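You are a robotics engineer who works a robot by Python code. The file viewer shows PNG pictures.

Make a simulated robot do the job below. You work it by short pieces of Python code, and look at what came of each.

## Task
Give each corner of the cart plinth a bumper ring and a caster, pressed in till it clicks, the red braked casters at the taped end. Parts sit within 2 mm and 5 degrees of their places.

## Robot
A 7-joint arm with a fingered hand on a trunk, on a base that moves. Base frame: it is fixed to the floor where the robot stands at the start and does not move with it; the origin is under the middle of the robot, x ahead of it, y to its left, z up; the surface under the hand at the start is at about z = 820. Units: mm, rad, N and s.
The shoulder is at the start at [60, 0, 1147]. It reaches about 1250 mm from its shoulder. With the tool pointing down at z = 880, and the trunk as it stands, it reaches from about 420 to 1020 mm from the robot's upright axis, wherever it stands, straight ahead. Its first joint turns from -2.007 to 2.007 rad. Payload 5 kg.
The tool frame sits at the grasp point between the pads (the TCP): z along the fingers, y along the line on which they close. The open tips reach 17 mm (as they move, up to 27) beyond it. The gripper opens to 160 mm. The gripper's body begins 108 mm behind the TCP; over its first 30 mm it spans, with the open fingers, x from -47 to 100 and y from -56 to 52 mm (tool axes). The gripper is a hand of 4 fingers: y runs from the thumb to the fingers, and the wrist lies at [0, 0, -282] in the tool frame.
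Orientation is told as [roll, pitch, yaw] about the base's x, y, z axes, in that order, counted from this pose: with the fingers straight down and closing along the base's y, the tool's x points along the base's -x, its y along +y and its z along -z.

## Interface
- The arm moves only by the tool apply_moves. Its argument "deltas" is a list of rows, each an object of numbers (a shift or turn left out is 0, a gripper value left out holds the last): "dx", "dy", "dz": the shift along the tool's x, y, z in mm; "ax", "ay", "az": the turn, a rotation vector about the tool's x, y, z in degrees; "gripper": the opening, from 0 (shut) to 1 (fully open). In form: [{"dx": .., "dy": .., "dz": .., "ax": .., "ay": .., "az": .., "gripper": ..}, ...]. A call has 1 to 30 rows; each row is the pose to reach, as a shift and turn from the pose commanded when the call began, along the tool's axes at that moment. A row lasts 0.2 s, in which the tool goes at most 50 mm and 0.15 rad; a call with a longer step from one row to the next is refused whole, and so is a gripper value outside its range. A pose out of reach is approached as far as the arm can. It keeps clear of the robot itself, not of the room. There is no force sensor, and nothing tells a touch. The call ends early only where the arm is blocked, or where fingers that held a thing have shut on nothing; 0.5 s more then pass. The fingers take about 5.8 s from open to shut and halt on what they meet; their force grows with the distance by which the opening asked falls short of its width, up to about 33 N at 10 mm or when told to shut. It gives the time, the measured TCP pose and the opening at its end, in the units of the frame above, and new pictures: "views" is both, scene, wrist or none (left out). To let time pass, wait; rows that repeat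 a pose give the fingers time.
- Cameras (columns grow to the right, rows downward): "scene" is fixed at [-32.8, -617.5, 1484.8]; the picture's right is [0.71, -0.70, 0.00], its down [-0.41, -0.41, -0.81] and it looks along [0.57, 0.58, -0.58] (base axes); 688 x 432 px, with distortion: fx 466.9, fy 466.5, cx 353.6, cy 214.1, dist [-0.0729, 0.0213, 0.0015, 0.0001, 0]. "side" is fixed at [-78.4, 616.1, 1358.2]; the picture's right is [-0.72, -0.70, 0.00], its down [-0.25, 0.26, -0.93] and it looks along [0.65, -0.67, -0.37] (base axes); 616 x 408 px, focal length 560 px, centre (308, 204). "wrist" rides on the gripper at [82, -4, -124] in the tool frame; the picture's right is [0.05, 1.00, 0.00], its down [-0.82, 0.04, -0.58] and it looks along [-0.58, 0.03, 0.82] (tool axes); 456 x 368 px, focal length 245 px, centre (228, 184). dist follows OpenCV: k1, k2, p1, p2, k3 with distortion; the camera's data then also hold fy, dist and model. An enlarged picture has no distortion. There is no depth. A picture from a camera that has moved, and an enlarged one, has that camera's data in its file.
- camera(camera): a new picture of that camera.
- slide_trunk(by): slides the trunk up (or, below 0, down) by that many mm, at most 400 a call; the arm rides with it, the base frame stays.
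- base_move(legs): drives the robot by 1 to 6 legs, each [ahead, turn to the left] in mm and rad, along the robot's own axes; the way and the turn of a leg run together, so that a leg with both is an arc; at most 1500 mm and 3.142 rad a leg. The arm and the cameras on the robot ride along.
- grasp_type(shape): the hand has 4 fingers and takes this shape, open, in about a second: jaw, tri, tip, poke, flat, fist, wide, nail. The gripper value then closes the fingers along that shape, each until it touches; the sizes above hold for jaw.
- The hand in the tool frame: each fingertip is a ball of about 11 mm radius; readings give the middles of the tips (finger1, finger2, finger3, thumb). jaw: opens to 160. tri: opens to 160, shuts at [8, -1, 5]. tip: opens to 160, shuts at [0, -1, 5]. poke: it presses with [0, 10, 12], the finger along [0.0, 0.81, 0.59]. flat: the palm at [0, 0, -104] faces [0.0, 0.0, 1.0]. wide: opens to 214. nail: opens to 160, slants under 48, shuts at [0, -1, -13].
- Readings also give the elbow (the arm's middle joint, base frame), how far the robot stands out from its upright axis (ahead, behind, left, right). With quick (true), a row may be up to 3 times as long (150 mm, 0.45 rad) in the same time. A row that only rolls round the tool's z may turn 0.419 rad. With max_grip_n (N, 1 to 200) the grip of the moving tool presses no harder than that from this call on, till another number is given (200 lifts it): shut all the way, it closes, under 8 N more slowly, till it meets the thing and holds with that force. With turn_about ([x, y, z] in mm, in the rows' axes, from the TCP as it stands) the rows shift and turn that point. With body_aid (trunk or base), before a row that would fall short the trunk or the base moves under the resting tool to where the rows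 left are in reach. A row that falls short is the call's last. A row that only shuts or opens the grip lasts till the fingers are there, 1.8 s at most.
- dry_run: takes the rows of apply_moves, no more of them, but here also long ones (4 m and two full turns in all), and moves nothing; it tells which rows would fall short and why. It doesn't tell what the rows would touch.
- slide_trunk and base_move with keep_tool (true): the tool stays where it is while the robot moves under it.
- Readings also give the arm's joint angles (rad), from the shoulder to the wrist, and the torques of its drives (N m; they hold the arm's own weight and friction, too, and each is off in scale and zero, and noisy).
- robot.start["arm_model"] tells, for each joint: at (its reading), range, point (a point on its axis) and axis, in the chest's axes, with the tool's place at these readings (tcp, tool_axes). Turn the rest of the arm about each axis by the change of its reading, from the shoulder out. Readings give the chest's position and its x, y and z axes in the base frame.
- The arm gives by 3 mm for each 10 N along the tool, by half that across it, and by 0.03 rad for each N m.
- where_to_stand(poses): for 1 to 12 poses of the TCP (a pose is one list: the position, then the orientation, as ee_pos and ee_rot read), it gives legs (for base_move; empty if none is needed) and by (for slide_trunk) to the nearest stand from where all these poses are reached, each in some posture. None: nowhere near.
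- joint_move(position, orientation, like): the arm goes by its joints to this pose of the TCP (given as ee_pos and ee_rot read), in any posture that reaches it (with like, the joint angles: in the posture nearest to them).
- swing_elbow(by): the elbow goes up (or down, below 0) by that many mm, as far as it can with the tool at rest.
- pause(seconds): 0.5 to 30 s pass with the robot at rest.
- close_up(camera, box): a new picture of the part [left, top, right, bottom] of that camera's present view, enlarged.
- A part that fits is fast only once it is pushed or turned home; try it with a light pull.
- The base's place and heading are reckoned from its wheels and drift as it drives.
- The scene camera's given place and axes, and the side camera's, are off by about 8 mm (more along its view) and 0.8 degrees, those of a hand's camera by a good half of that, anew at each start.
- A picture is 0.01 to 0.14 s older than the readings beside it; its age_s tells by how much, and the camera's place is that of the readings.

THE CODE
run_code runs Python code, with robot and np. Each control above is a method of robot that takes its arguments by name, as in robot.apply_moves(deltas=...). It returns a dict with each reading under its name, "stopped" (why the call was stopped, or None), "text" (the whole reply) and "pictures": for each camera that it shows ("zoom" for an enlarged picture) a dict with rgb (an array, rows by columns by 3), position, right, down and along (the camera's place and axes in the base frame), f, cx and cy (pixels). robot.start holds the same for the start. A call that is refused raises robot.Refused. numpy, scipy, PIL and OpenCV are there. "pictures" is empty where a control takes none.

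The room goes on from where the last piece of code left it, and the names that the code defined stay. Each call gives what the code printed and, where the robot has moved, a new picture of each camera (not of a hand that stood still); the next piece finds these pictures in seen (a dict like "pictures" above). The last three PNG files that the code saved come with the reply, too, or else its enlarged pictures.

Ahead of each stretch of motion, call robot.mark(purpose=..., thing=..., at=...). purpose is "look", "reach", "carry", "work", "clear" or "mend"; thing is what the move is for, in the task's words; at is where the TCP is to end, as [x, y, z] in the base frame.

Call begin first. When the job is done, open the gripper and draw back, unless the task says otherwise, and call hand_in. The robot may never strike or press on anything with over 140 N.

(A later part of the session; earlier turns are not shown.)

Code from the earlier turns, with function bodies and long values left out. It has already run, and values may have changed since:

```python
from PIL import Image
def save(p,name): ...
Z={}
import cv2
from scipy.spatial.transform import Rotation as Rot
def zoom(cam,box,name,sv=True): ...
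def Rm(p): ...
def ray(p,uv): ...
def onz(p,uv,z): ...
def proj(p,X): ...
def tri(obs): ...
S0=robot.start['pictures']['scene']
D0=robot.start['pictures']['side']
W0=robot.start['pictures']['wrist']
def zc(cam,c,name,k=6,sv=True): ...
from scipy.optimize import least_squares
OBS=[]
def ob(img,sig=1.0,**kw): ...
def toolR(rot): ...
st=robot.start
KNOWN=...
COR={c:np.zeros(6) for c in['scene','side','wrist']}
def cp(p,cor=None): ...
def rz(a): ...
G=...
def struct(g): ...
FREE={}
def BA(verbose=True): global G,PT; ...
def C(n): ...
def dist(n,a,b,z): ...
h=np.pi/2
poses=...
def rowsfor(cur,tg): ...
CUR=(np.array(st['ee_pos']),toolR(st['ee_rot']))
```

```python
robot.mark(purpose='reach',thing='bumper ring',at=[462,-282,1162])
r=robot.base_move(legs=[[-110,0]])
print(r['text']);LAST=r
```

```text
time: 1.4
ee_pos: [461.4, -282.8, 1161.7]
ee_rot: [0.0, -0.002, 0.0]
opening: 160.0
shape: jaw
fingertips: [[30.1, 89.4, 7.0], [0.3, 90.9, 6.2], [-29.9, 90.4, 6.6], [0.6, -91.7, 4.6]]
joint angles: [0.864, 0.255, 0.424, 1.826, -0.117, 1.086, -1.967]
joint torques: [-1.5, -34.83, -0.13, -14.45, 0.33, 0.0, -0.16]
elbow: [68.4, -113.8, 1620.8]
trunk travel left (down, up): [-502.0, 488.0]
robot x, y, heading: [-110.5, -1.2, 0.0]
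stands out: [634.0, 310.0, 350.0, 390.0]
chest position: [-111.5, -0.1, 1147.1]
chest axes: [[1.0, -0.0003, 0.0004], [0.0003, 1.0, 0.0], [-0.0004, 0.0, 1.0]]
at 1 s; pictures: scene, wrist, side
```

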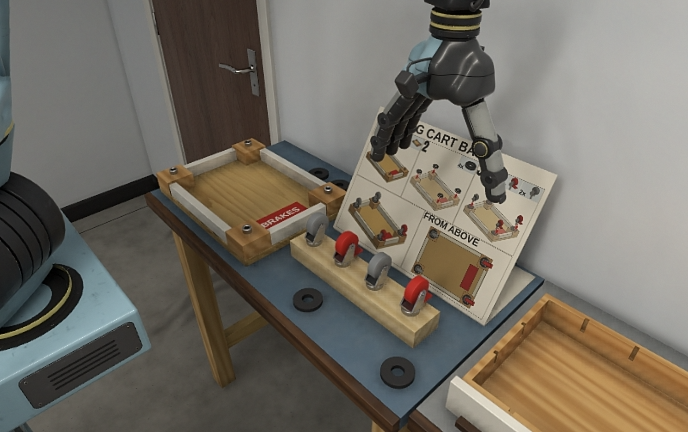

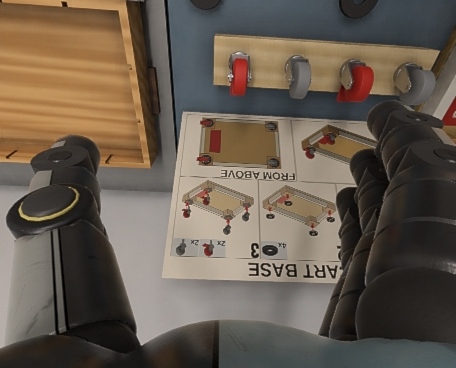

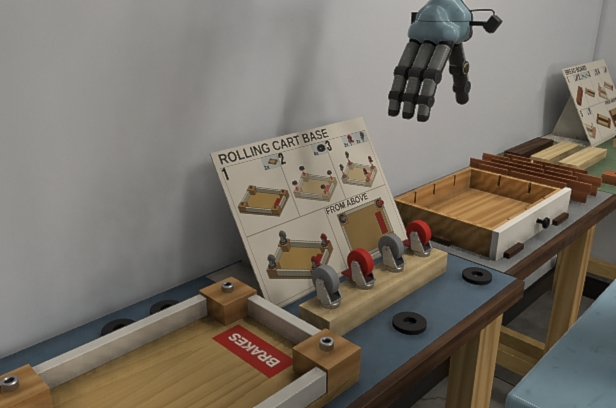

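```python
ST={'1':LAST}
zc('wrist',(245,60),'w1_a',k=3.5);zc('wrist',(390,45),'w1_b',k=3.5);zc('wrist',(230,195),'w1_c',k=2.0)
zc('side',(440,70),'d1_hand',k=3,sv=False);zc('scene',(440,130),'s1_hand',k=2.5,sv=False)
def show(im,pts=None):
    q=C(im);H,W=q['rgb'].shape[:2];out={}
    for n,X in (pts or PT).items():
        u=proj(q,X)[0]
        if 0<=u[0]<W and 0<=u[1]<H and (X-q['position'])@q['along']>0:out[n]=u.round(1).tolist()
    print(im,out)
for n in['w1_a','w1_b','w1_c']:show(n)
print({k:v for k,v in Z['w1_a'].items() if k!='rgb'})
print({k:v for k,v in Z['s1_hand'].items() if k!='rgb'})
```

```text
w1_a {'Kmm': [123.5, 108.4], 'Kmmb': [126.9, 99.6], 'Kpm': [119.2, 276.4], 'Kpmb': [122.6, 255.7]}
w1_b {'Kpp': [317.2, 346.3], 'Kppb': [268.7, 323.0], 'Kmp': [396.0, 188.6], 'Kmpb': [336.5, 175.7]}
w1_c {'f1': [429.6, 289.7], 'f2': [413.4, 333.5], 'shBR': [134.1, 19.6], 'shBRi': [142.6, 26.0], 'shMM': [361.7, 157.3], 'shMR': [129.6, 148.2], 'shRing': [308.1, 295.9], 'shTR': [92.8, 350.7], 'shTRi': [110.4, 307.3], 'th': [6.5, 325.1]}
{'position': array([ 379.1, -286.2, 1286.9]), 'right': array([-0.05,  1.  ,  0.  ]), 'down': array([0.81, 0.04, 0.58]), 'along': array([ 0.58,  0.03, -0.82]), 'f': 855.5, 'cx': 168.5, 'cy': 617.8, 'age_s': 0.123, 'cam': 'wrist'}
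{'position': array([ -32.8, -617.5, 1484.8]), 'right': array([ 0.71, -0.7 ,  0.  ]), 'down': array([-0.41, -0.41, -0.81]), 'along': array([ 0.57,  0.58, -0.58]), 'f': 1137.8, 'cx': 126.9, 'cy': 427.4, 'age_s': 0.125, 'cam': 'scene'}
at 1 s; pictures: w1_a.png, w1_b.png, w1_c.png
```

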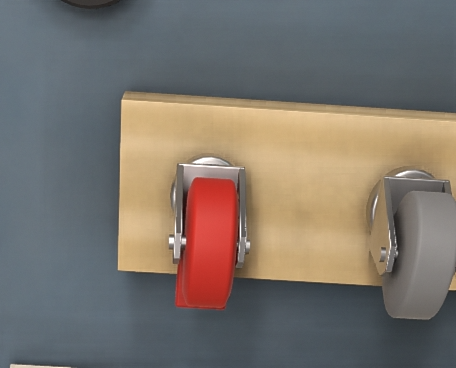

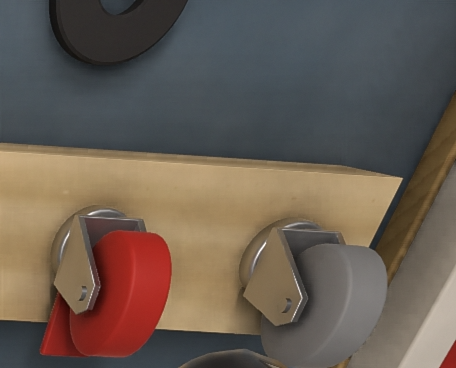

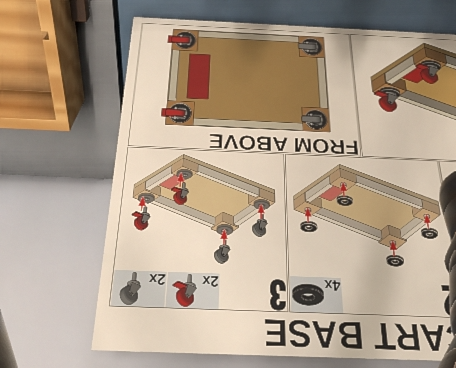

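```python
from scipy.spatial.transform import Slerp
def Ry(yaw,roll=0,pitch=0): return toolR(np.radians([roll,pitch,yaw]))
CUR=(np.array([461.9,-283.0,1161.8]),Ry(0));GR=1.0
LOG=[]
def send(tg,views='none',**kw):
    global CUR,LAST,GR
    rows=rowsfor(CUR,tg)
    r=robot.apply_moves(deltas=rows,views=views,**kw)
    CUR=(np.array(tg[-1][0],float),tg[-1][1]);LAST=r
    for t in tg:
        if len(t)>2 and t[2] is not None:GR=t[2]
    LOG.append((CUR,r))
    print('cmd',CUR[0],'meas',r['ee_pos'],'d',np.array(r['ee_pos'])-CUR[0],'rot',np.degrees(r['ee_rot']),'open',r['opening'],'STOP' if r['stopped'] else '',r['stopped'] or '')
    print('  tips',r['fingertips'],'tq',r['joint torques'],'chest',r['chest position'])
    return r
def bez(P,n=400):
    t=np.linspace(0,1,n)[:,None];Q=[np.array(p,float)[None] for p in P]
    while len(Q)>1:Q=[(1-t)*a+t*b for a,b in zip(Q,Q[1:])]
    return Q[0]
def rounded(P,rad=40):
    P=[np.array(p,float) for p in P];out=[P[0][None]]
    for i in range(1,len(P)-1):
        a,b=P[i-1]-P[i],P[i+1]-P[i];la,lb=np.linalg.norm(a),np.linalg.norm(b)
        rr=rad[i-1] if hasattr(rad,'__len__') else rad
        ra=min(rr,la*(1 if i==1 else .5));rb=min(rr,lb*(1 if i==len(P)-2 else .5))
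        out.append(bez([P[i]+a/la*ra,P[i],P[i]+b/lb*rb],40))
    out.append(P[-1][None]);return np.concatenate(out)
def plan(curve,R1=None,g=None,vmax=42,acc=14,vend=5,rspan=(0,1),nmin=1,gstart=0):
    s=np.r_[0,np.cumsum(np.linalg.norm(np.diff(curve,axis=0),axis=1))];L=s[-1]
    R0=CUR[1];R1=R0 if R1 is None else R1
    sl=Slerp([0,1],Rot.from_matrix([R0,R1]));ang=np.linalg.norm(Rot.from_matrix(R0.T@R1).as_rotvec())
    for n in range(nmin,31):
        v=np.array([min(vmax,acc*(i+1),vend+acc*(n-1-i)) for i in range(n)],float)
        if v.sum()<L:continue
        u=np.cumsum(v)/v.sum();w=np.clip((u-rspan[0])/(rspan[1]-rspan[0]),0,1)
        if np.diff(np.r_[0,w]).max()*ang<=0.145:break
    else: raise ValueError('too long')
    return [(np.array([np.interp(a*L,s,curve[:,k]) for k in range(3)]),sl(b).as_matrix(),(g if i>=gstart else None)) for i,(a,b) in enumerate(zip(u,w))]
def line(p,R1=None,g=None,kw={},**k): return send(plan(np.array([CUR[0],p],float),R1,g,**k),**kw)
tg=plan(bez([CUR[0],[365,-318,1090],[359,-319,915]]),g=74/160,nmin=14)
print(robot.dry_run(deltas=rowsfor(CUR,tg))['text'])
robot.mark(purpose='reach',thing='bumper ring',at=[359,-319,849])
send(tg);ST['2']=LAST
```

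```text
every row is in reach
fingertips at the last pose, as now bent (base frame): [[329.0, -229.0, 908.0], [359.0, -229.0, 908.0], [389.0, -229.0, 908.0], [359.0, -411.0, 911.0]]
cmd [ 359. -319.  915.] meas [359.6, -318.9, 914.7] d [ 0.6  0.1 -0.3] rot [0. 0. 0.] open 73.4  
  tips [[30.4, 47.1, 6.2], [-0.2, 47.2, 6.0], [-29.6, 47.2, 5.8], [-0.6, -49.2, 4.3]] tq [-1.73, -38.09, 0.99, -9.39, 0.01, 0.0, -0.13] chest [-111.5, -0.4, 1147.4]
at 5 s; pictures: scene, wrist, side
```

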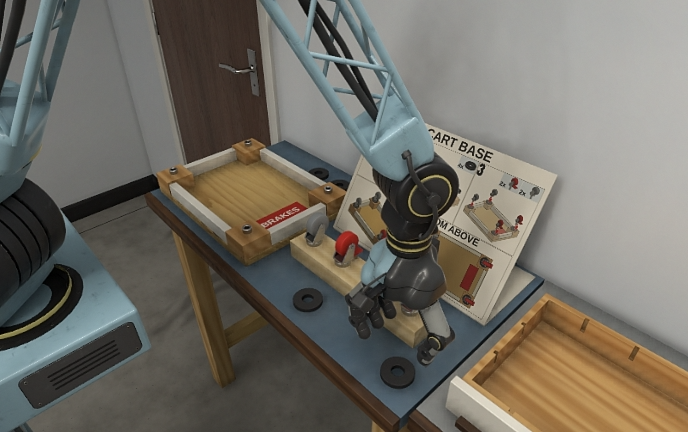

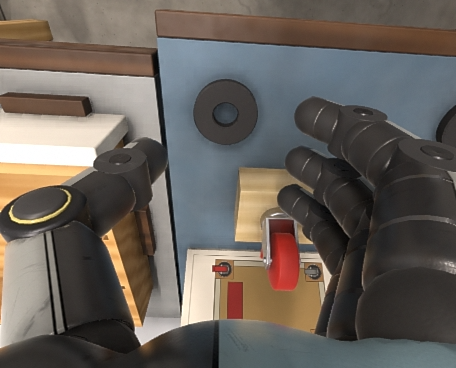

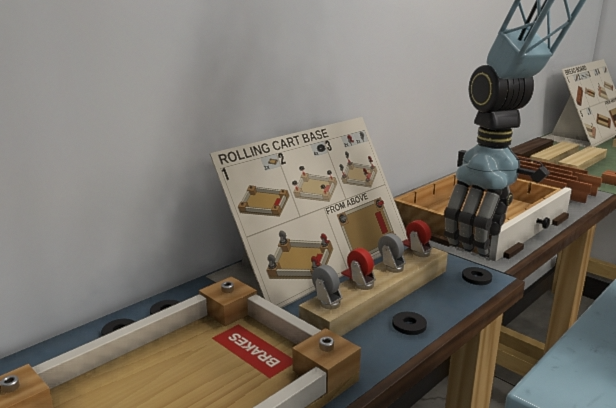

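```python
zc('wrist',(235,170),'w2_a',k=2);zc('scene',(398,345),'s2_hand',k=4.5);zc('side',(475,245),'d2_hand',k=4.5)
zc('wrist',(226,112),'w2_ring',k=4.5,sv=False)
def tips(r): return {n:np.array(r['ee_pos'])+toolR(r['ee_rot'])@np.array(t) for n,t in zip(['f1','f2','f3','th'],r['fingertips'])}
show('w2_a');show('s2_hand',tips(LAST));show('d2_hand',tips(LAST));show('w2_ring')
```

```text
w2_a {'Kmm': [238.1, 229.6], 'Kmmb': [234.9, 182.7], 'Kpm': [226.8, 329.3], 'Kpmb': [225.2, 277.6], 'r2': [208.5, 80.6], 'shBR': [131.4, 346.4], 'shBRi': [143.6, 359.0]}
s2_hand {'f1': [192.4, 162.1], 'f2': [251.5, 115.6], 'f3': [305.9, 73.0], 'th': [461.8, 269.1]}
d2_hand {'f1': [352.0, 232.8], 'f2': [283.8, 209.6], 'f3': [220.7, 188.1], 'th': [393.5, 137.9]}
w2_ring {'r2': [224.5, 212.4]}
at 5 s; pictures: w2_a.png, s2_hand.png, d2_hand.png
```

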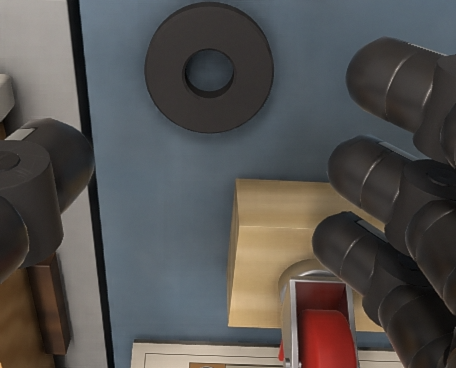

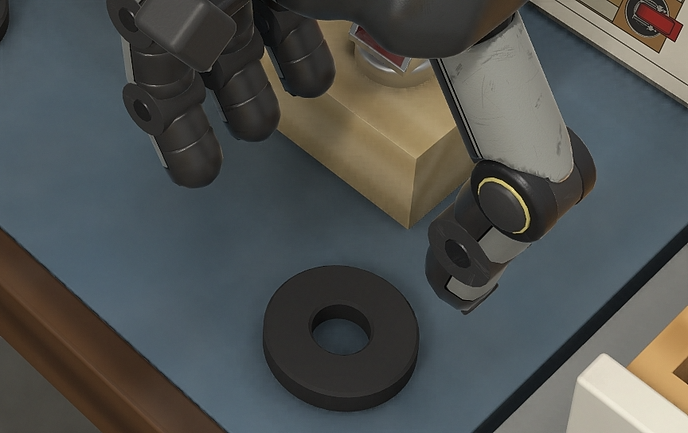

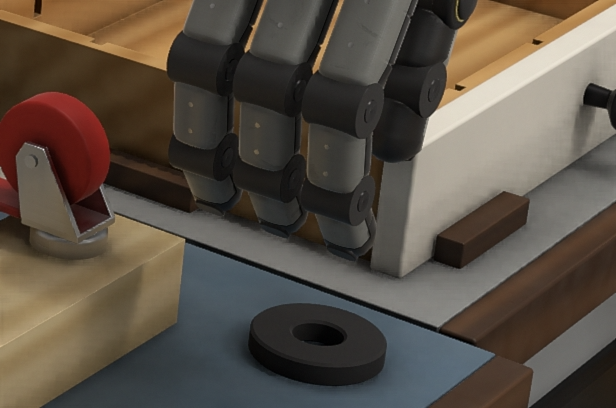

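```python
from scipy.ndimage import map_coordinates, gaussian_filter
from scipy.spatial import ConvexHull
def stn(im):
    if Z[im]['cam']!='wrist':return None
    return im[1:].split('_')[0] if im[1].isdigit() else '0'
NU={}
def C(n):
    p=Z[n];c=COR[p['cam']]
    if stn(n) in NU:c=c+NU[stn(n)]
    return cp(p,c)
GP={}
def BA(verbose=True):
    global G,PT
    sn=set(struct(G));names=sorted({o[1] for o in OBS}-sn)
    for n in names:
        if n not in FREE:
            FREE[n]=KNOWN[n][0].copy() if n in KNOWN else tri([(cp(Z[o[0]]),o[2]) for o in OBS if o[1]==n])[0]
    gk=list(G);cams=list(COR);imgs=sorted({o[0] for o in OBS});sts=sorted({stn(i) for i in imgs}-{None})
    x0=np.r_[np.concatenate([COR[c] for c in cams]),[G[k] for k in gk],np.concatenate([NU.get(s,np.zeros(6)) for s in sts]),np.concatenate([FREE[n] for n in names])]
    a=18+len(gk);b=a+6*len(sts)
    OO={im:[o for o in OBS if o[0]==im] for im in imgs}
    def un(x):
        Cc={c:x[6*i:6*i+6] for i,c in enumerate(cams)};g=dict(zip(gk,x[18:a]));N=dict(zip(sts,x[a:b].reshape(-1,6)))
        P=struct(g);P.update(zip(names,x[b:].reshape(-1,3)));return Cc,g,P,N
    def f(x,det=False):
        Cc,g,P,N=un(x);r=[];D=[]
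        for im in imgs:
            oo=OO[im];q=cp(Z[im],Cc[Z[im]['cam']]+N.get(stn(im),0))
            e=proj(q,np.array([P[o[1]] for o in oo]))-np.array([o[2] for o in oo])
            r.append((e/np.array([o[3] for o in oo])[:,None]).ravel());D+=[(im,o[1],ee,o[3]) for o,ee in zip(oo,e)]
        for c in cams:
            s=np.array([.5,.5,.5,5,5,10])*(0.6 if c=='wrist' else 1);r.append(Cc[c]/s)
        for s in sts:r.append(N[s]/(np.array([.12,.12,.12,2,2,2]) if s=='0' else np.array([.08,.08,.08,.4,.4,.4])))
        for n,(X,s) in KNOWN.items():
            if n in P:r.append((P[n]-X)/s)
        for k,(v,s) in GP.items():r.append([(g[k]-v)/s])
        return D if det else np.concatenate(r)
    s=least_squares(f,x0,loss='soft_l1',f_scale=2,x_scale='jac',max_nfev=25)
    Cc,G,PT,N=un(s.x);COR.update(Cc);NU.update(N);FREE.update({n:PT[n] for n in names})
    sd=np.sqrt(np.diag(np.linalg.pinv(s.jac.T@s.jac)))
    if verbose:
        print('cost',s.cost,COR);print(NU)
        print({k:(round(float(G[k]),2),round(float(e),1)) for k,e in zip(gk,sd[18:])})
        print([(a,b,e.round(1).tolist()) for a,b,e,sg in f(s.x,True) if np.linalg.norm(e)>2*sg])
for n in['f1','f2','f3','th']:KNOWN[n]=(KNOWN[n][0],3.0)
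ob('w1_a',Kmm=(122,98),Kmmb=(125.5,90.5),Kpm=(118,270))
ob('w1_b',Kmp=(403,178),Kmpb=(342,166))
ob('w1_c',shBR=(133,16),shBRi=(142,23),shMM=(362,156),shMR=(128.5,146),shRing=(308,294),shTR=(92,350),shTRi=(109.5,306))
ob('w2_a',Kmm=(239,225),Kmmb=(236,179),Kpm=(228,326),shBR=(133,342),shBRi=(145,353),r2=(209,72))
ob('w2_a',sig=2.5,f1_2=(385,77),f2_2=(362,169),f3_2=(342,242),th_2=(50,160))
ob('s2_hand',sig=2,f1_2=(193,159),f2_2=(252,113),f3_2=(307,70))
ob('d2_hand',sig=3,f1_2=(346,230),f2_2=(279,208),f3_2=(215,187),th_2=(395,134))
for n,X in tips(ST['2']).items():KNOWN[n+'_2']=(X,0.6)
BA()
def circ(c,r,n=72,R=np.eye(3)):
    a=np.linspace(0,2*np.pi,n,endpoint=False);return np.array(c)+(np.c_[r*np.cos(a),r*np.sin(a),0*a])@R.T
def overlay(im,curves,name=None,sc=2,gain=1.0,crop=None):
    q=C(im);I=cv2.resize(np.clip(255*(q['rgb']/255.)**(1/gain),0,255).astype(np.uint8),None,fx=sc,fy=sc,interpolation=cv2.INTER_CUBIC)
    for X in curves:
        for u in proj(q,X):
            if np.abs(u).max()<5000:cv2.circle(I,(int(round(u[0]*sc*16-8)),int(round(u[1]*sc*16-8))),10,(0,255,0),-1,cv2.LINE_AA,4)
    if crop:I=I[crop[1]*sc:crop[3]*sc,crop[0]*sc:crop[2]*sc]
    Image.fromarray(I).save((name or 'ov_'+im)+'.png')
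c=PT['r2']
for im in['w2_ring','s_r2','d2_hand']:overlay(im,[circ(c,12.4),circ(c-[0,0,1],29),circ(c-[0,0,9],29)],gain=1.6)
```

```text
cost 55.77697373669656 {'scene': array([-0.68,  0.35,  0.32,  0.09, -0.57,  7.78]), 'side': array([-0.14, -0.13,  0.11,  0.01, -1.3 , -6.72]), 'wrist': array([ 0.56, -0.04, -0.27, -1.4 ,  5.02,  0.66])}
{'0': array([-0.04, -0.02, -0.03, -0.07, -1.06, -2.59]), '1': array([-0.  , -0.03, -0.01,  0.13, -0.03,  0.04]), '2': array([ 0.05,  0.04,  0.  , -0.15,  0.14,  0.05])}
{'px': (482.28, 1.7), 'py': (290.46, 1.7), 'pa': (-0.64, 0.2), 'hx': (114.81, 0.3), 'hy': (174.84, 0.5), 'bx': (34.61, 0.1), 'by': (34.7, 0.1), 'zb': (877.91, 0.7), 'zs': (890.18, 0.7), 'zt': (820.85, 0.7), 'kx': (456.23, 0.7), 'ky': (-129.42, 0.7), 'ka': (-0.67, 0.2), 'khx': (34.92, 0.2), 'khy': (174.68, 0.5), 'kz': (862.2, 0.7), 'r1x': (359.47, 0.8), 'r1y': (-88.35, 0.8), 'r2x': (359.09, 0.6), 'r2y': (-320.47, 0.5), 'zr': (831.41, 0.7)}
[('d_NR', 'NRb', [3.6, -1.8]), ('s_L', 'NLpp', [2.7, 0.3]), ('s_NR', 'NRpp', [3.7, 0.7]), ('s_NR', 'NRb', [2.2, 2.1])]
at 5 s; pictures: ov_w2_ring.png, ov_s_r2.png, ov_d2_hand.png
```

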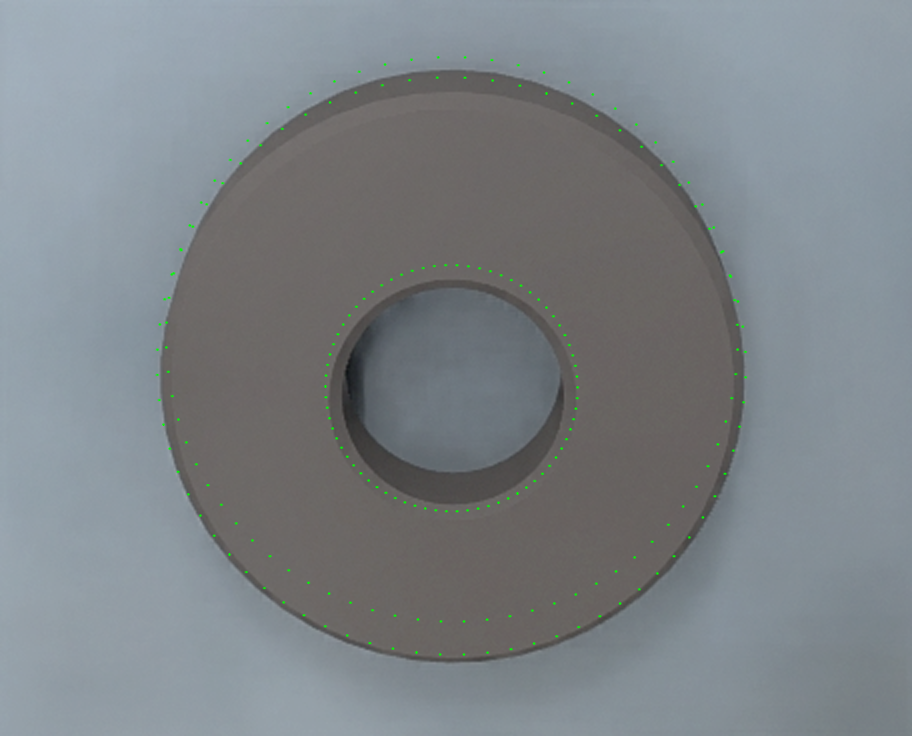

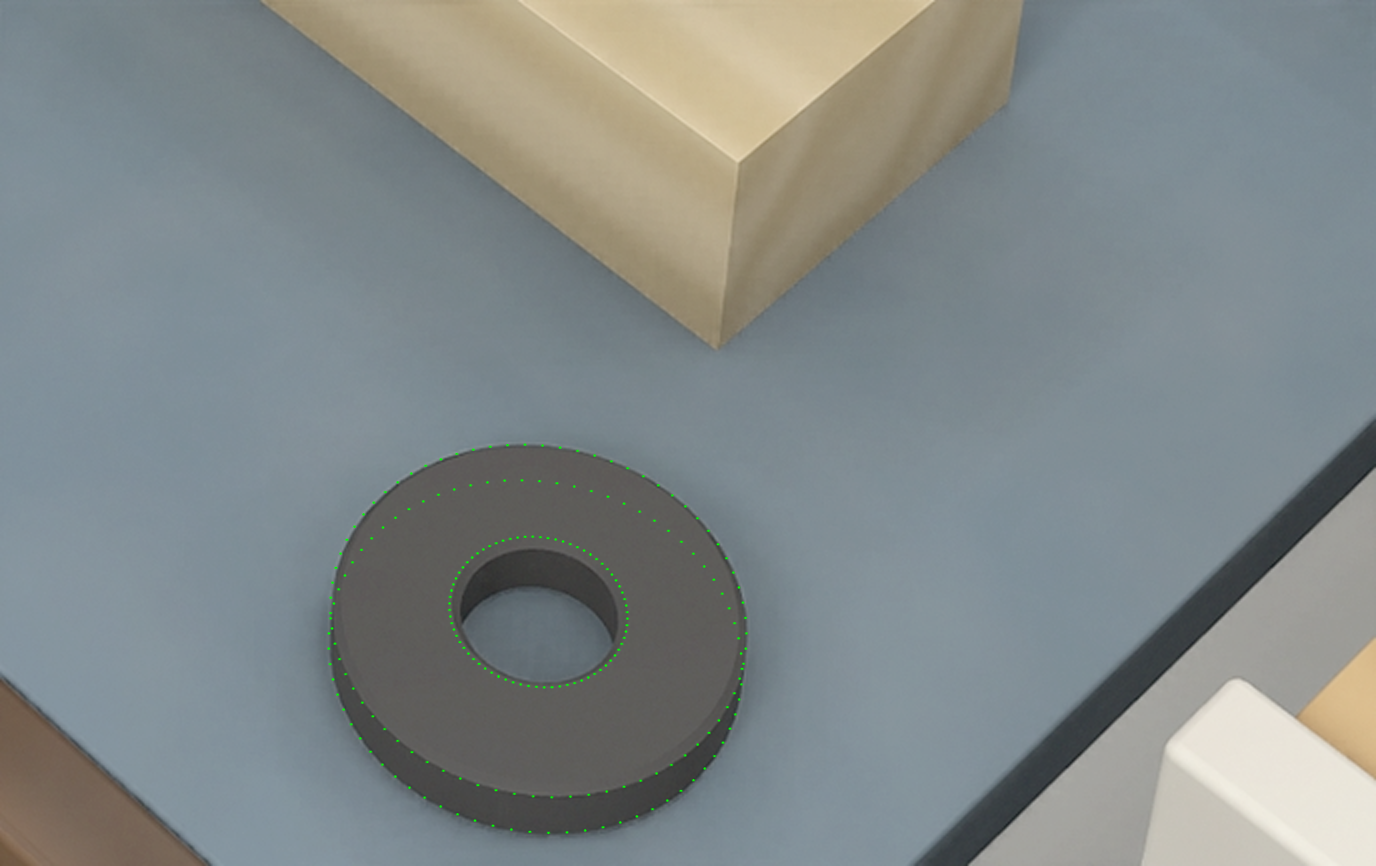

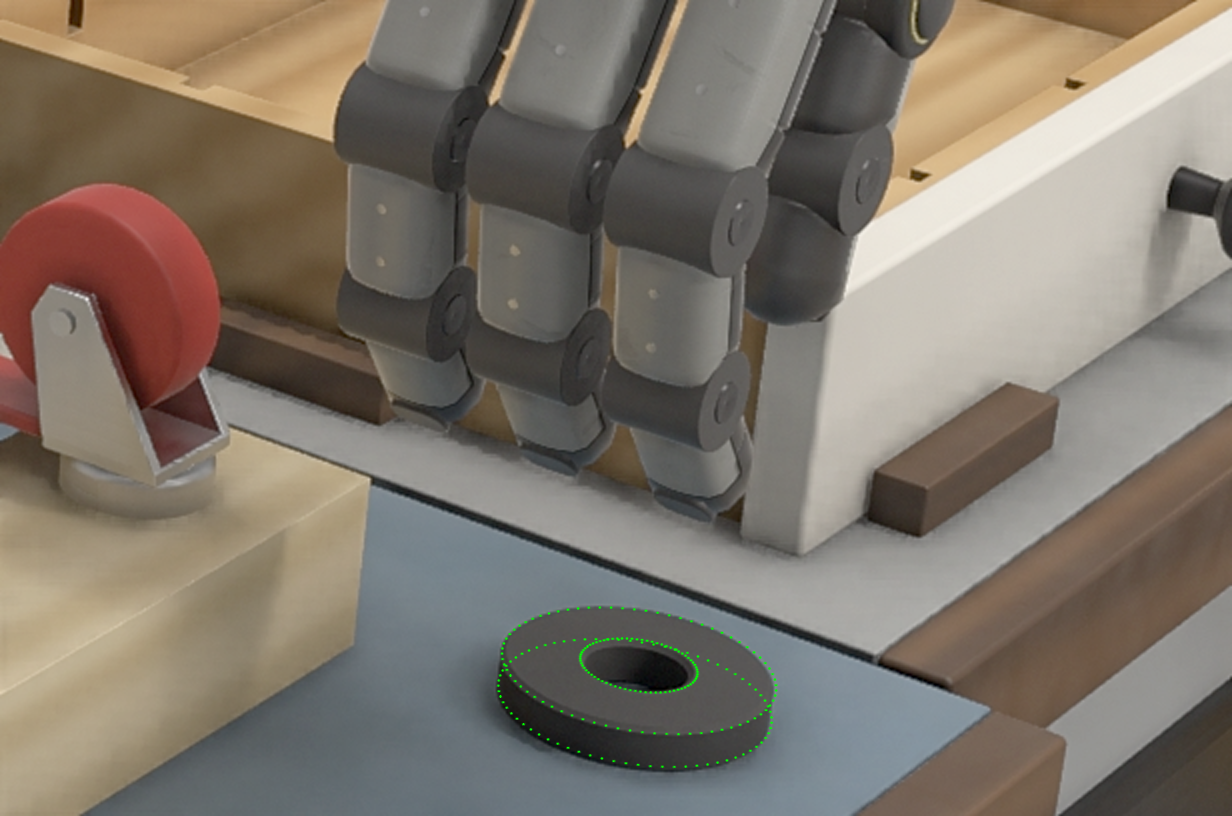

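```python
OBS[:]=[o for o in OBS if not(o[0]=='w2_a' and o[1]=='r2')]
ob('w2_ring',sig=1.5,r2=(226.5,201))
CUR=(CUR[0]+[0.3,0.1,-0.2],CUR[1])
robot.mark(purpose='reach',thing='bumper ring',at=[359.4,-320.5,838.3])
line([359.4,-320.5,838.3],vmax=25,acc=10,vend=3)
send([(CUR[0],CUR[1],49/160)],max_grip_n=10);ST['3']=LAST
zc('wrist',(232,165),'w3_a',k=2);zc('scene',(398,365),'s3_hand',k=5);zc('side',(475,265),'d3_hand',k=6)
```

```text
cmd [ 359.4 -320.5  838.3] meas [359.7, -321.1, 838.2] d [ 0.3 -0.6 -0.1] rot [0.11 0.   0.  ] open 73.4  
  tips [[30.4, 47.1, 6.2], [-0.2, 47.2, 6.0], [-29.6, 47.2, 5.8], [-0.6, -49.2, 4.3]] tq [-2.19, -42.63, 0.73, -7.42, 0.09, 0.08, -0.11] chest [-111.6, -0.5, 1147.4]
cmd [ 359.4 -320.5  838.3] meas [359.7, -321.0, 838.3] d [ 0.3 -0.5  0. ] rot [0.11 0.   0.  ] open 49.0  
  tips [[29.6, 31.4, 5.3], [-0.7, 38.4, 6.3], [-30.1, 31.5, 4.6], [-0.3, -35.7, 2.7]] tq [-1.17, -42.95, 1.28, -7.46, 0.32, 0.23, -0.1] chest [-111.6, -0.5, 1147.4]
at 8 s; pictures: scene, wrist, side, w3_a.png, s3_hand.png, d3_hand.png
```

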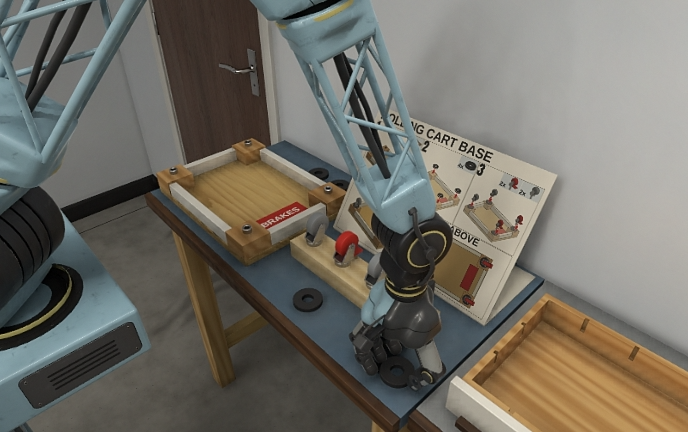

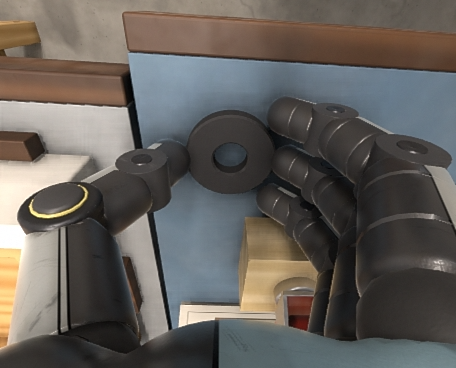

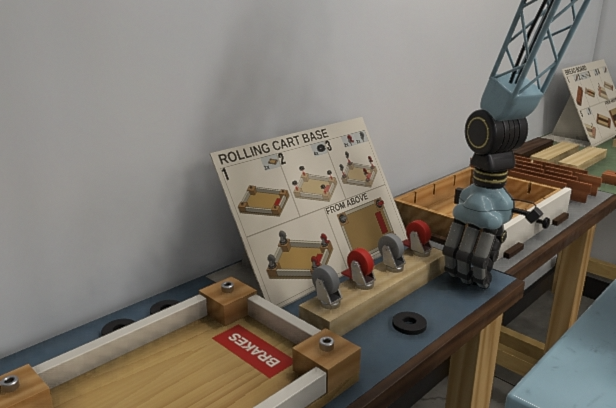

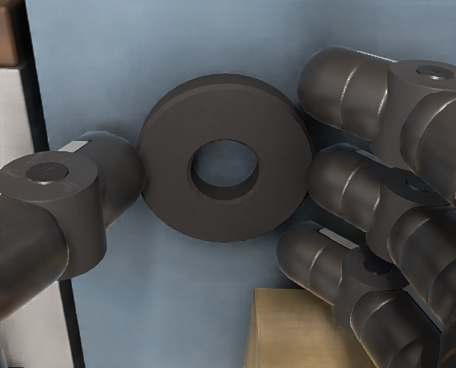

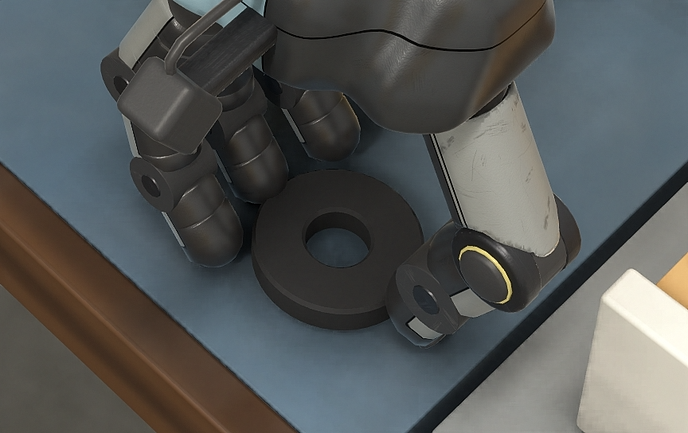

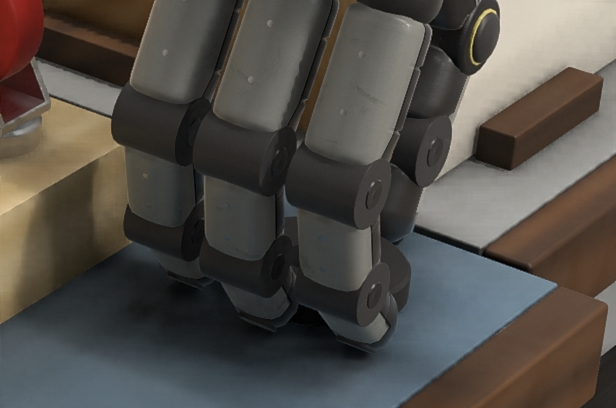

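```python
robot.mark(purpose='carry',thing='bumper ring',at=[365.5,117,896])
line([359.4,-319,862],vmax=9,acc=5,vend=6);ST['4']=LAST
zc('wrist',(232,155),'w4_a',k=3.5);zc('scene',(400,352),'s4_hand',k=5);zc('side',(477,260),'d4_hand',k=6)
```

```text
cmd [ 359.4 -319.   862. ] meas [358.9, -319.9, 862.1] d [-0.5 -0.9  0.1] rot [0. 0. 0.] open 47.3  
  tips [[30.3, 32.7, 6.4], [0.1, 37.2, 7.8], [-29.9, 31.7, 6.4], [0.2, -35.7, 3.9]] tq [-0.96, -41.32, 1.45, -8.86, 0.23, 0.2, -0.18] chest [-111.6, -0.5, 1147.4]
at 9 s; pictures: scene, wrist, side, w4_a.png, s4_hand.png, d4_hand.png
```

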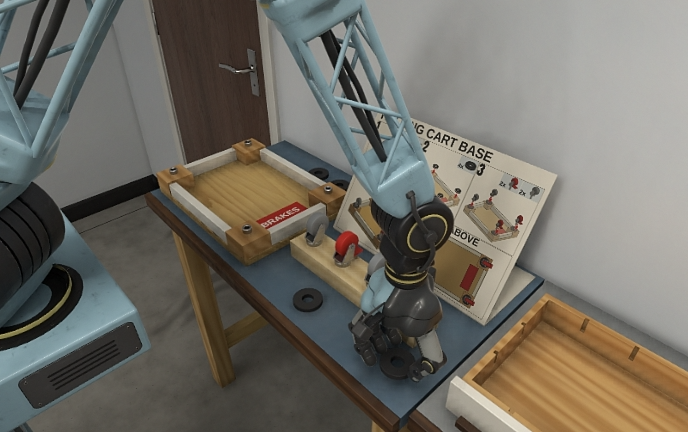

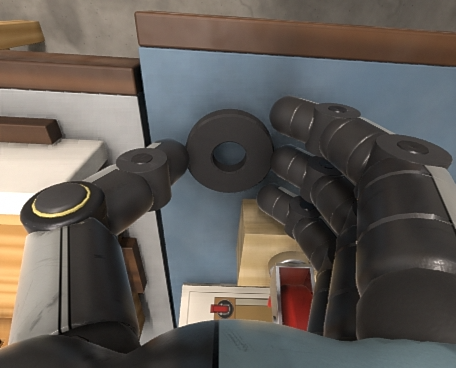

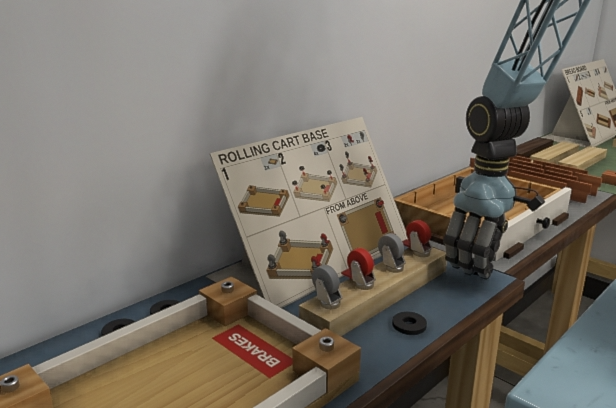

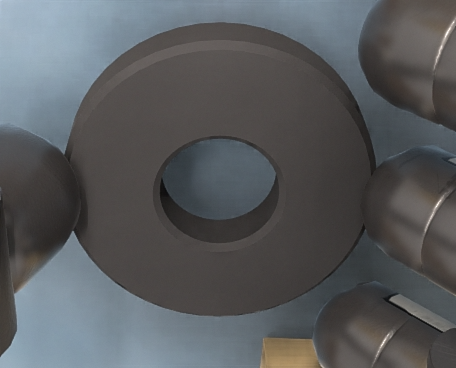

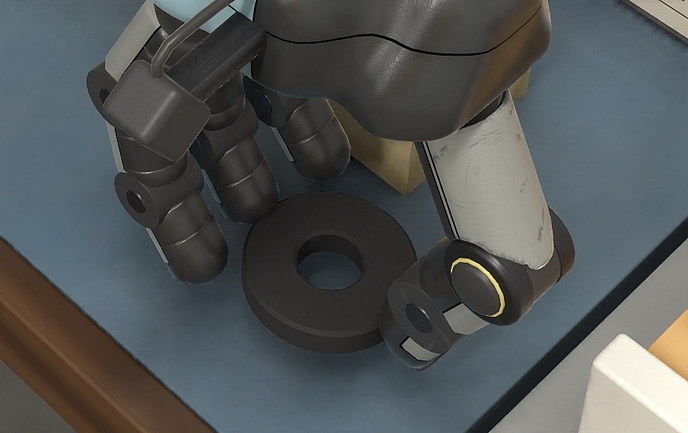

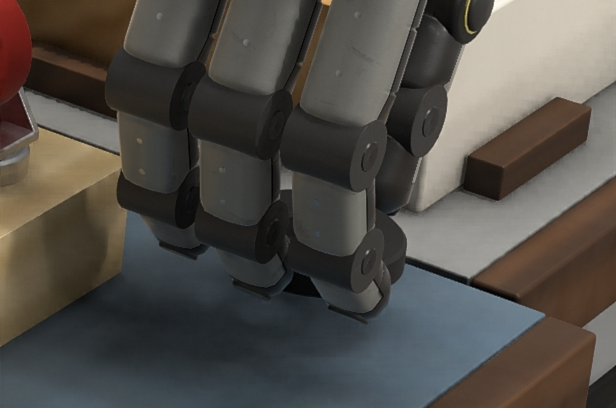

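```python
s=PT['NRs'];print(s)
tg=plan(rounded([CUR[0],[358,-270,930],[s[0],s[1]-1,945],[s[0],s[1]-1,917]],rad=[60,28]),vmax=36,acc=9,vend=4)
print(len(tg),robot.dry_run(deltas=rowsfor(CUR,tg))['text'])
send(tg);ST['5']=LAST
def zat(cam,X,name,k=6,sv=True):
    p=dict(robot.camera(camera=cam)['pictures'][cam]) if cam=='wrist' else dict(S0 if cam=='scene' else D0)
    p['cam']=cam
    return zc(cam,proj(cp(p),X)[0],name,k,sv)
zat('wrist',s,'w5_a',2.5);zat('scene',s,'s5_a');zat('side',s,'d5_a')
```

```text
[365.54 116.91 890.18]
17 every row is in reach
fingertips at the last pose, as now bent (base frame): [[335.0, 149.0, 911.0], [365.0, 154.0, 910.0], [395.0, 148.0, 911.0], [365.0, 80.0, 913.0]]
cmd [365.54 115.91 917.  ] meas [365.1, 116.4, 917.7] d [-0.44  0.49  0.7 ] rot [0. 0. 0.] open 49.1  
  tips [[29.9, 35.2, 5.7], [0.5, 36.4, 6.0], [-30.2, 35.0, 5.9], [0.5, -36.2, 3.9]] tq [-1.51, -32.75, 1.77, -8.02, 0.18, -0.05, -0.14] chest [-111.6, -0.2, 1147.4]
at 13 s; pictures: scene, wrist, side, w5_a.png, s5_a.png, d5_a.png
```

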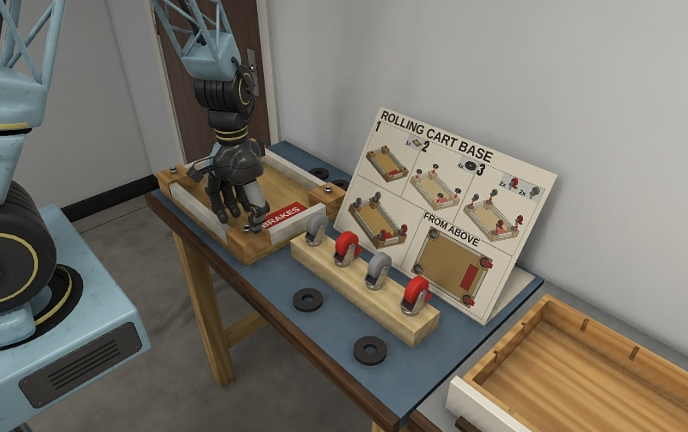

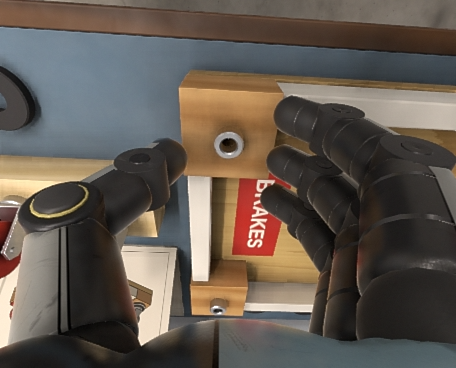

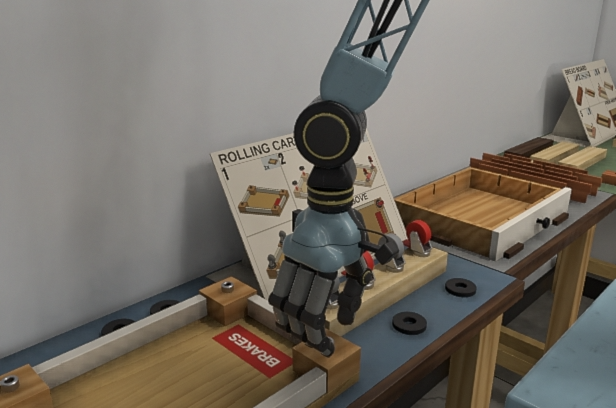

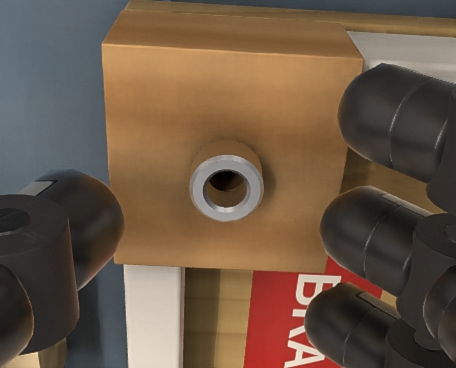

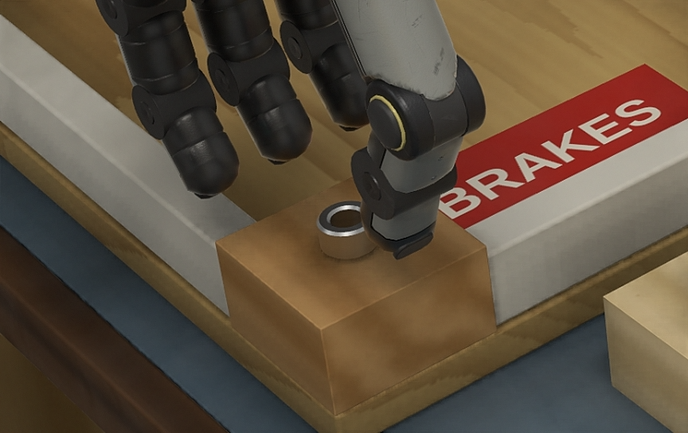

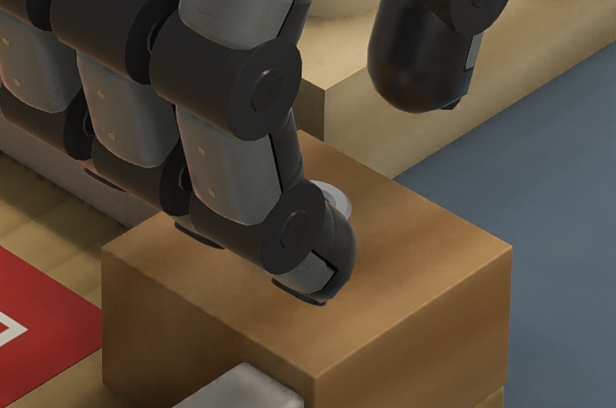

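```python
def gray(im):
    p=Z[im]
    if 'g' not in p:p['g']=gaussian_filter(p['rgb'].astype(float),(0.8,0.8,0))
    return p['g']
def samp(I,uv):return np.stack([map_coordinates(I[...,c],[uv[...,1]-.5,uv[...,0]-.5],order=1,mode='nearest') for c in range(3)],-1)
TH=10.6
def ringpts(x,q):
    R=Rot.from_rotvec(np.radians([x[3],x[4],0])).as_matrix();return R,x[:3]
def ring_local(x,q):
    R,c=ringpts(x,q)
    L=np.concatenate([circ([0,0,-d],r,96) for d,r in[(0,27.7),(1.3,29),(TH-1.3,29),(TH,27.7)]])
    u=proj(q,c+L@R.T);hv=ConvexHull(u).vertices;t=np.roll(u[hv],-1,0)-np.roll(u[hv],1,0);n=np.c_[t[:,1],-t[:,0]];n/=np.linalg.norm(n,axis=1)[:,None]
    out=[L[hv]];N=[n]
    A,B=circ([0,0,-1.3],11.1,48),circ([0,0,1.3-TH],11.1,48);ua,ub=proj(q,c+A@R.T),proj(q,c+B@R.T)
    for P,u1,u2 in[(A,ua,ub),(B,ub,ua)]:
        m=np.array([cv2.pointPolygonTest(u2.astype(np.float32),(float(a),float(b)),True)>1 for a,b in u1])
        t=np.roll(u1,-1,0)-np.roll(u1,1,0);n=np.c_[t[:,1],-t[:,0]];n/=np.linalg.norm(n,axis=1)[:,None]
        n*=np.sign(((u1.mean(0)-u1)*n).sum(1))[:,None];out.append(P[m]);N.append(n[m])
    return np.concatenate(out),np.concatenate(N)
def fitring(ims,x0,sig=(5,5,5,10,10),rng=(3,2,1,.7),ov=True):
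    x0=np.array(x0,float);x=x0.copy()
    for rg in rng:
        M=[]
        for im in ims:
            q=C(im);L,n=ring_local(x,q);R,c=ringpts(x,q);u=proj(q,c+L@R.T)
            pm=q['f']/np.linalg.norm(c-q['position']);t=np.arange(-rg*pm-2,rg*pm+2.01,.5)
            S=samp(gray(im),u[:,None]+t[None,:,None]*n[:,None]).max(-1)
            g=S[:,4:]-S[:,:-4];k=g.argmax(1);i=np.arange(len(k));H,W=q['rgb'].shape[:2]
            ok=(g[i,k]>9)&(k>0)&(k<g.shape[1]-1)&(u[:,0]>3)&(u[:,0]<W-3)&(u[:,1]>3)&(u[:,1]<H-3)
            M.append((q,L[ok],n[ok],(u+t[k+2][:,None]*n)[ok]))
        def f(x):
            R,c=ringpts(x,None);return np.r_[np.concatenate([((proj(q,c+L@R.T)-e)*n).sum(1) for q,L,n,e in M]),(x-x0)/np.array(sig)]
        s=least_squares(f,x,loss='cauchy',f_scale=1.0 if rg<2 else 2.5);x=s.x
    print('ring',ims,x,'n',[len(m[1]) for m in M],'med',np.median(np.abs(s.fun)).round(2))
    if ov:
        R,c=ringpts(x,None)
        for im in ims:overlay(im,[c+ring_local(x,C(im))[0]@R.T],gain=1.5)
    return x
def intool(X,r):return toolR(r['ee_rot']).T@(np.array(X)-r['ee_pos'])
x=fitring(['w3_a','s3_hand'],[359.5,-319,831.4,0,0],ov=False);print(intool(x[:3],ST['3']))
x=fitring(['w2_ring','s_r2','d2_hand'],[359.5,-320,831.4,0,0],ov=False)
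x=fitring(['w4_a','s4_hand'],[359,-319,854,0,0]);print(intool(x[:3],ST['4']))
zat('side',tips(LAST)['th']+[0,30,10],'d5_b',6)
```

```text
ring ['w3_a', 's3_hand'] [ 362.14 -318.43  828.37   -1.68   -5.34] n [84, 43] med 0.65
[-2.44  2.55  9.93]
ring ['w2_ring', 's_r2', 'd2_hand'] [ 360.16 -320.3   830.77   -0.08   -0.64] n [131, 133, 110] med 0.93
ring ['w4_a', 's4_hand'] [ 360.4  -318.65  852.56    0.03   -0.15] n [121, 80] med 0.64
[-1.5   1.25  9.54]
at 13 s; pictures: ov_w4_a.png, ov_s4_hand.png, d5_b.png
```

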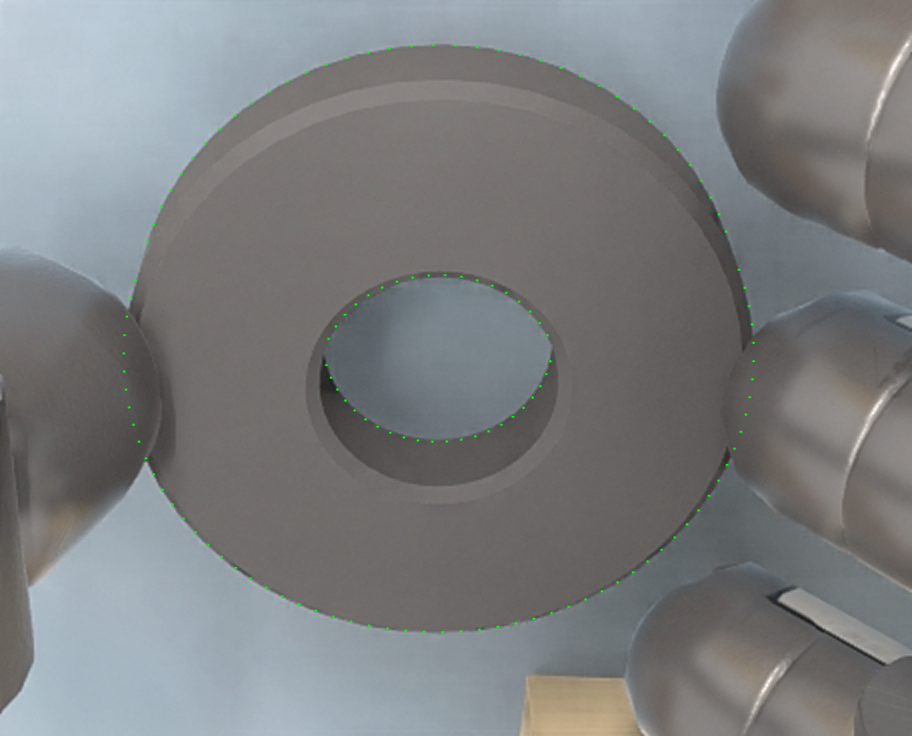

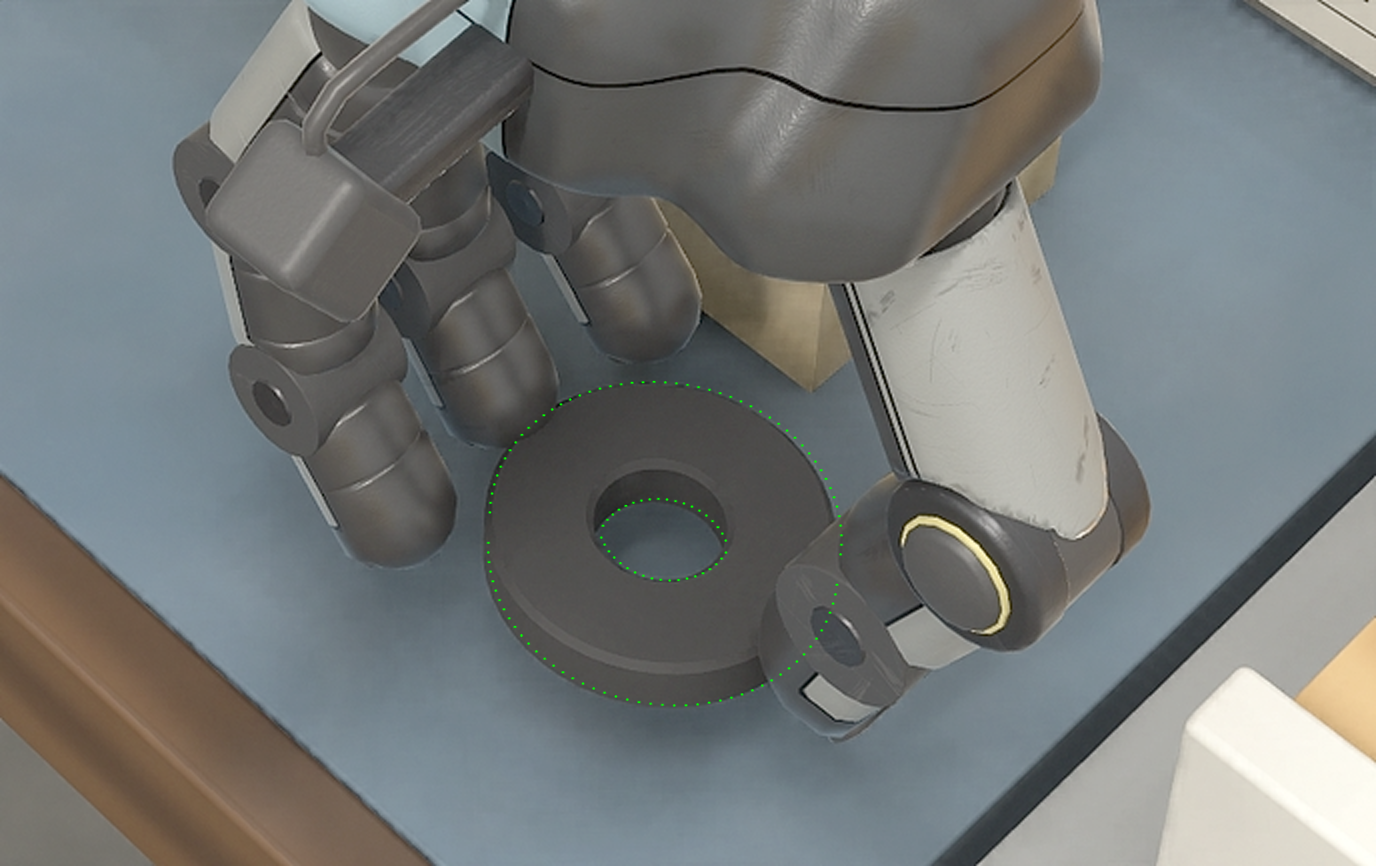

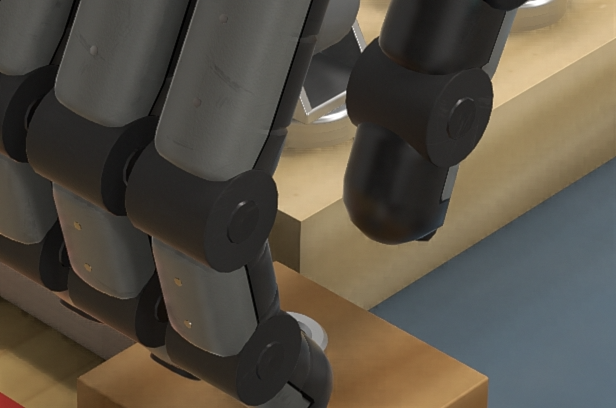

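```python
zc('wrist',(217,290),'w5_b',k=4);zc('scene',(372,345),'s5_r2');zc('side',(455,290),'d5_r2')
zc('wrist',(229,145),'w5_c',k=6,sv=False)
show('w5_a');show('w5_b');show('w3_a');show('w4_a')
for n in['w5_a','s5_a','d5_a','d5_b']:show(n,tips(ST['5']))
for n in['w4_a','s4_hand']:show(n,tips(ST['4']))
for n in['w3_a','s3_hand','d3_hand']:show(n,tips(ST['3']))
```

```text
w5_a {'NRs': [227.9, 184.1], 'NRpp': [326.2, 268.2], 'NRmp': [367.8, 50.7], 'NRmm': [102.1, 34.1], 'NRpm': [114.1, 257.9], 'Kppb': [65.3, 350.8], 'Kmp': [24.6, 284.3], 'Kmpb': [50.3, 226.9]}
w5_b {'FRs': [230.1, 268.6], 'FRpp': [328.9, 286.4], 'FRmp': [350.6, 172.6], 'FRmm': [119.3, 165.4], 'FRpm': [125.5, 280.9]}
w3_a {'Kmmb': [253.7, 284.9], 'r2': [219.8, 166.0]}
w4_a {'Kmmb': [265.2, 337.0], 'r2': [209.9, 137.5]}
w5_a {'f1': [392.6, 111.2], 'f2': [372.3, 225.8], 'f3': [346.4, 321.2], 'th': [78.2, 217.9]}
s5_a {'f1': [210.8, 160.5], 'f2': [280.4, 127.0], 'f3': [354.4, 95.2], 'th': [394.8, 207.7]}
d5_a {'f1': [305.3, 243.4], 'f2': [206.3, 192.6], 'f3': [115.9, 135.9], 'th': [414.1, 59.1]}
d5_b {'f1': [281.3, 374.7], 'f2': [182.3, 323.9], 'f3': [91.9, 267.2], 'th': [390.1, 190.4]}
w4_a {'f1': [425.7, 40.7], 'f2': [416.7, 200.8], 'f3': [363.2, 332.4], 'th': [10.7, 194.9]}
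s4_hand {'f1': [197.7, 252.3], 'f2': [250.0, 195.5], 'f3': [321.2, 153.0], 'th': [417.5, 320.2]}
w3_a {'f1': [335.1, 82.7], 'f2': [338.4, 175.6], 'f3': [303.8, 249.8], 'th': [101.9, 170.4]}
s3_hand {'f1': [214.5, 232.3], 'f2': [260.6, 170.1], 'f3': [332.3, 130.6], 'th': [426.7, 298.3]}
d3_hand {'f1': [359.3, 314.6], 'f2': [261.8, 292.4], 'f3': [192.3, 250.0], 'th': [375.1, 206.7]}
at 13 s; pictures: w5_b.png, s5_r2.png, d5_r2.png
```

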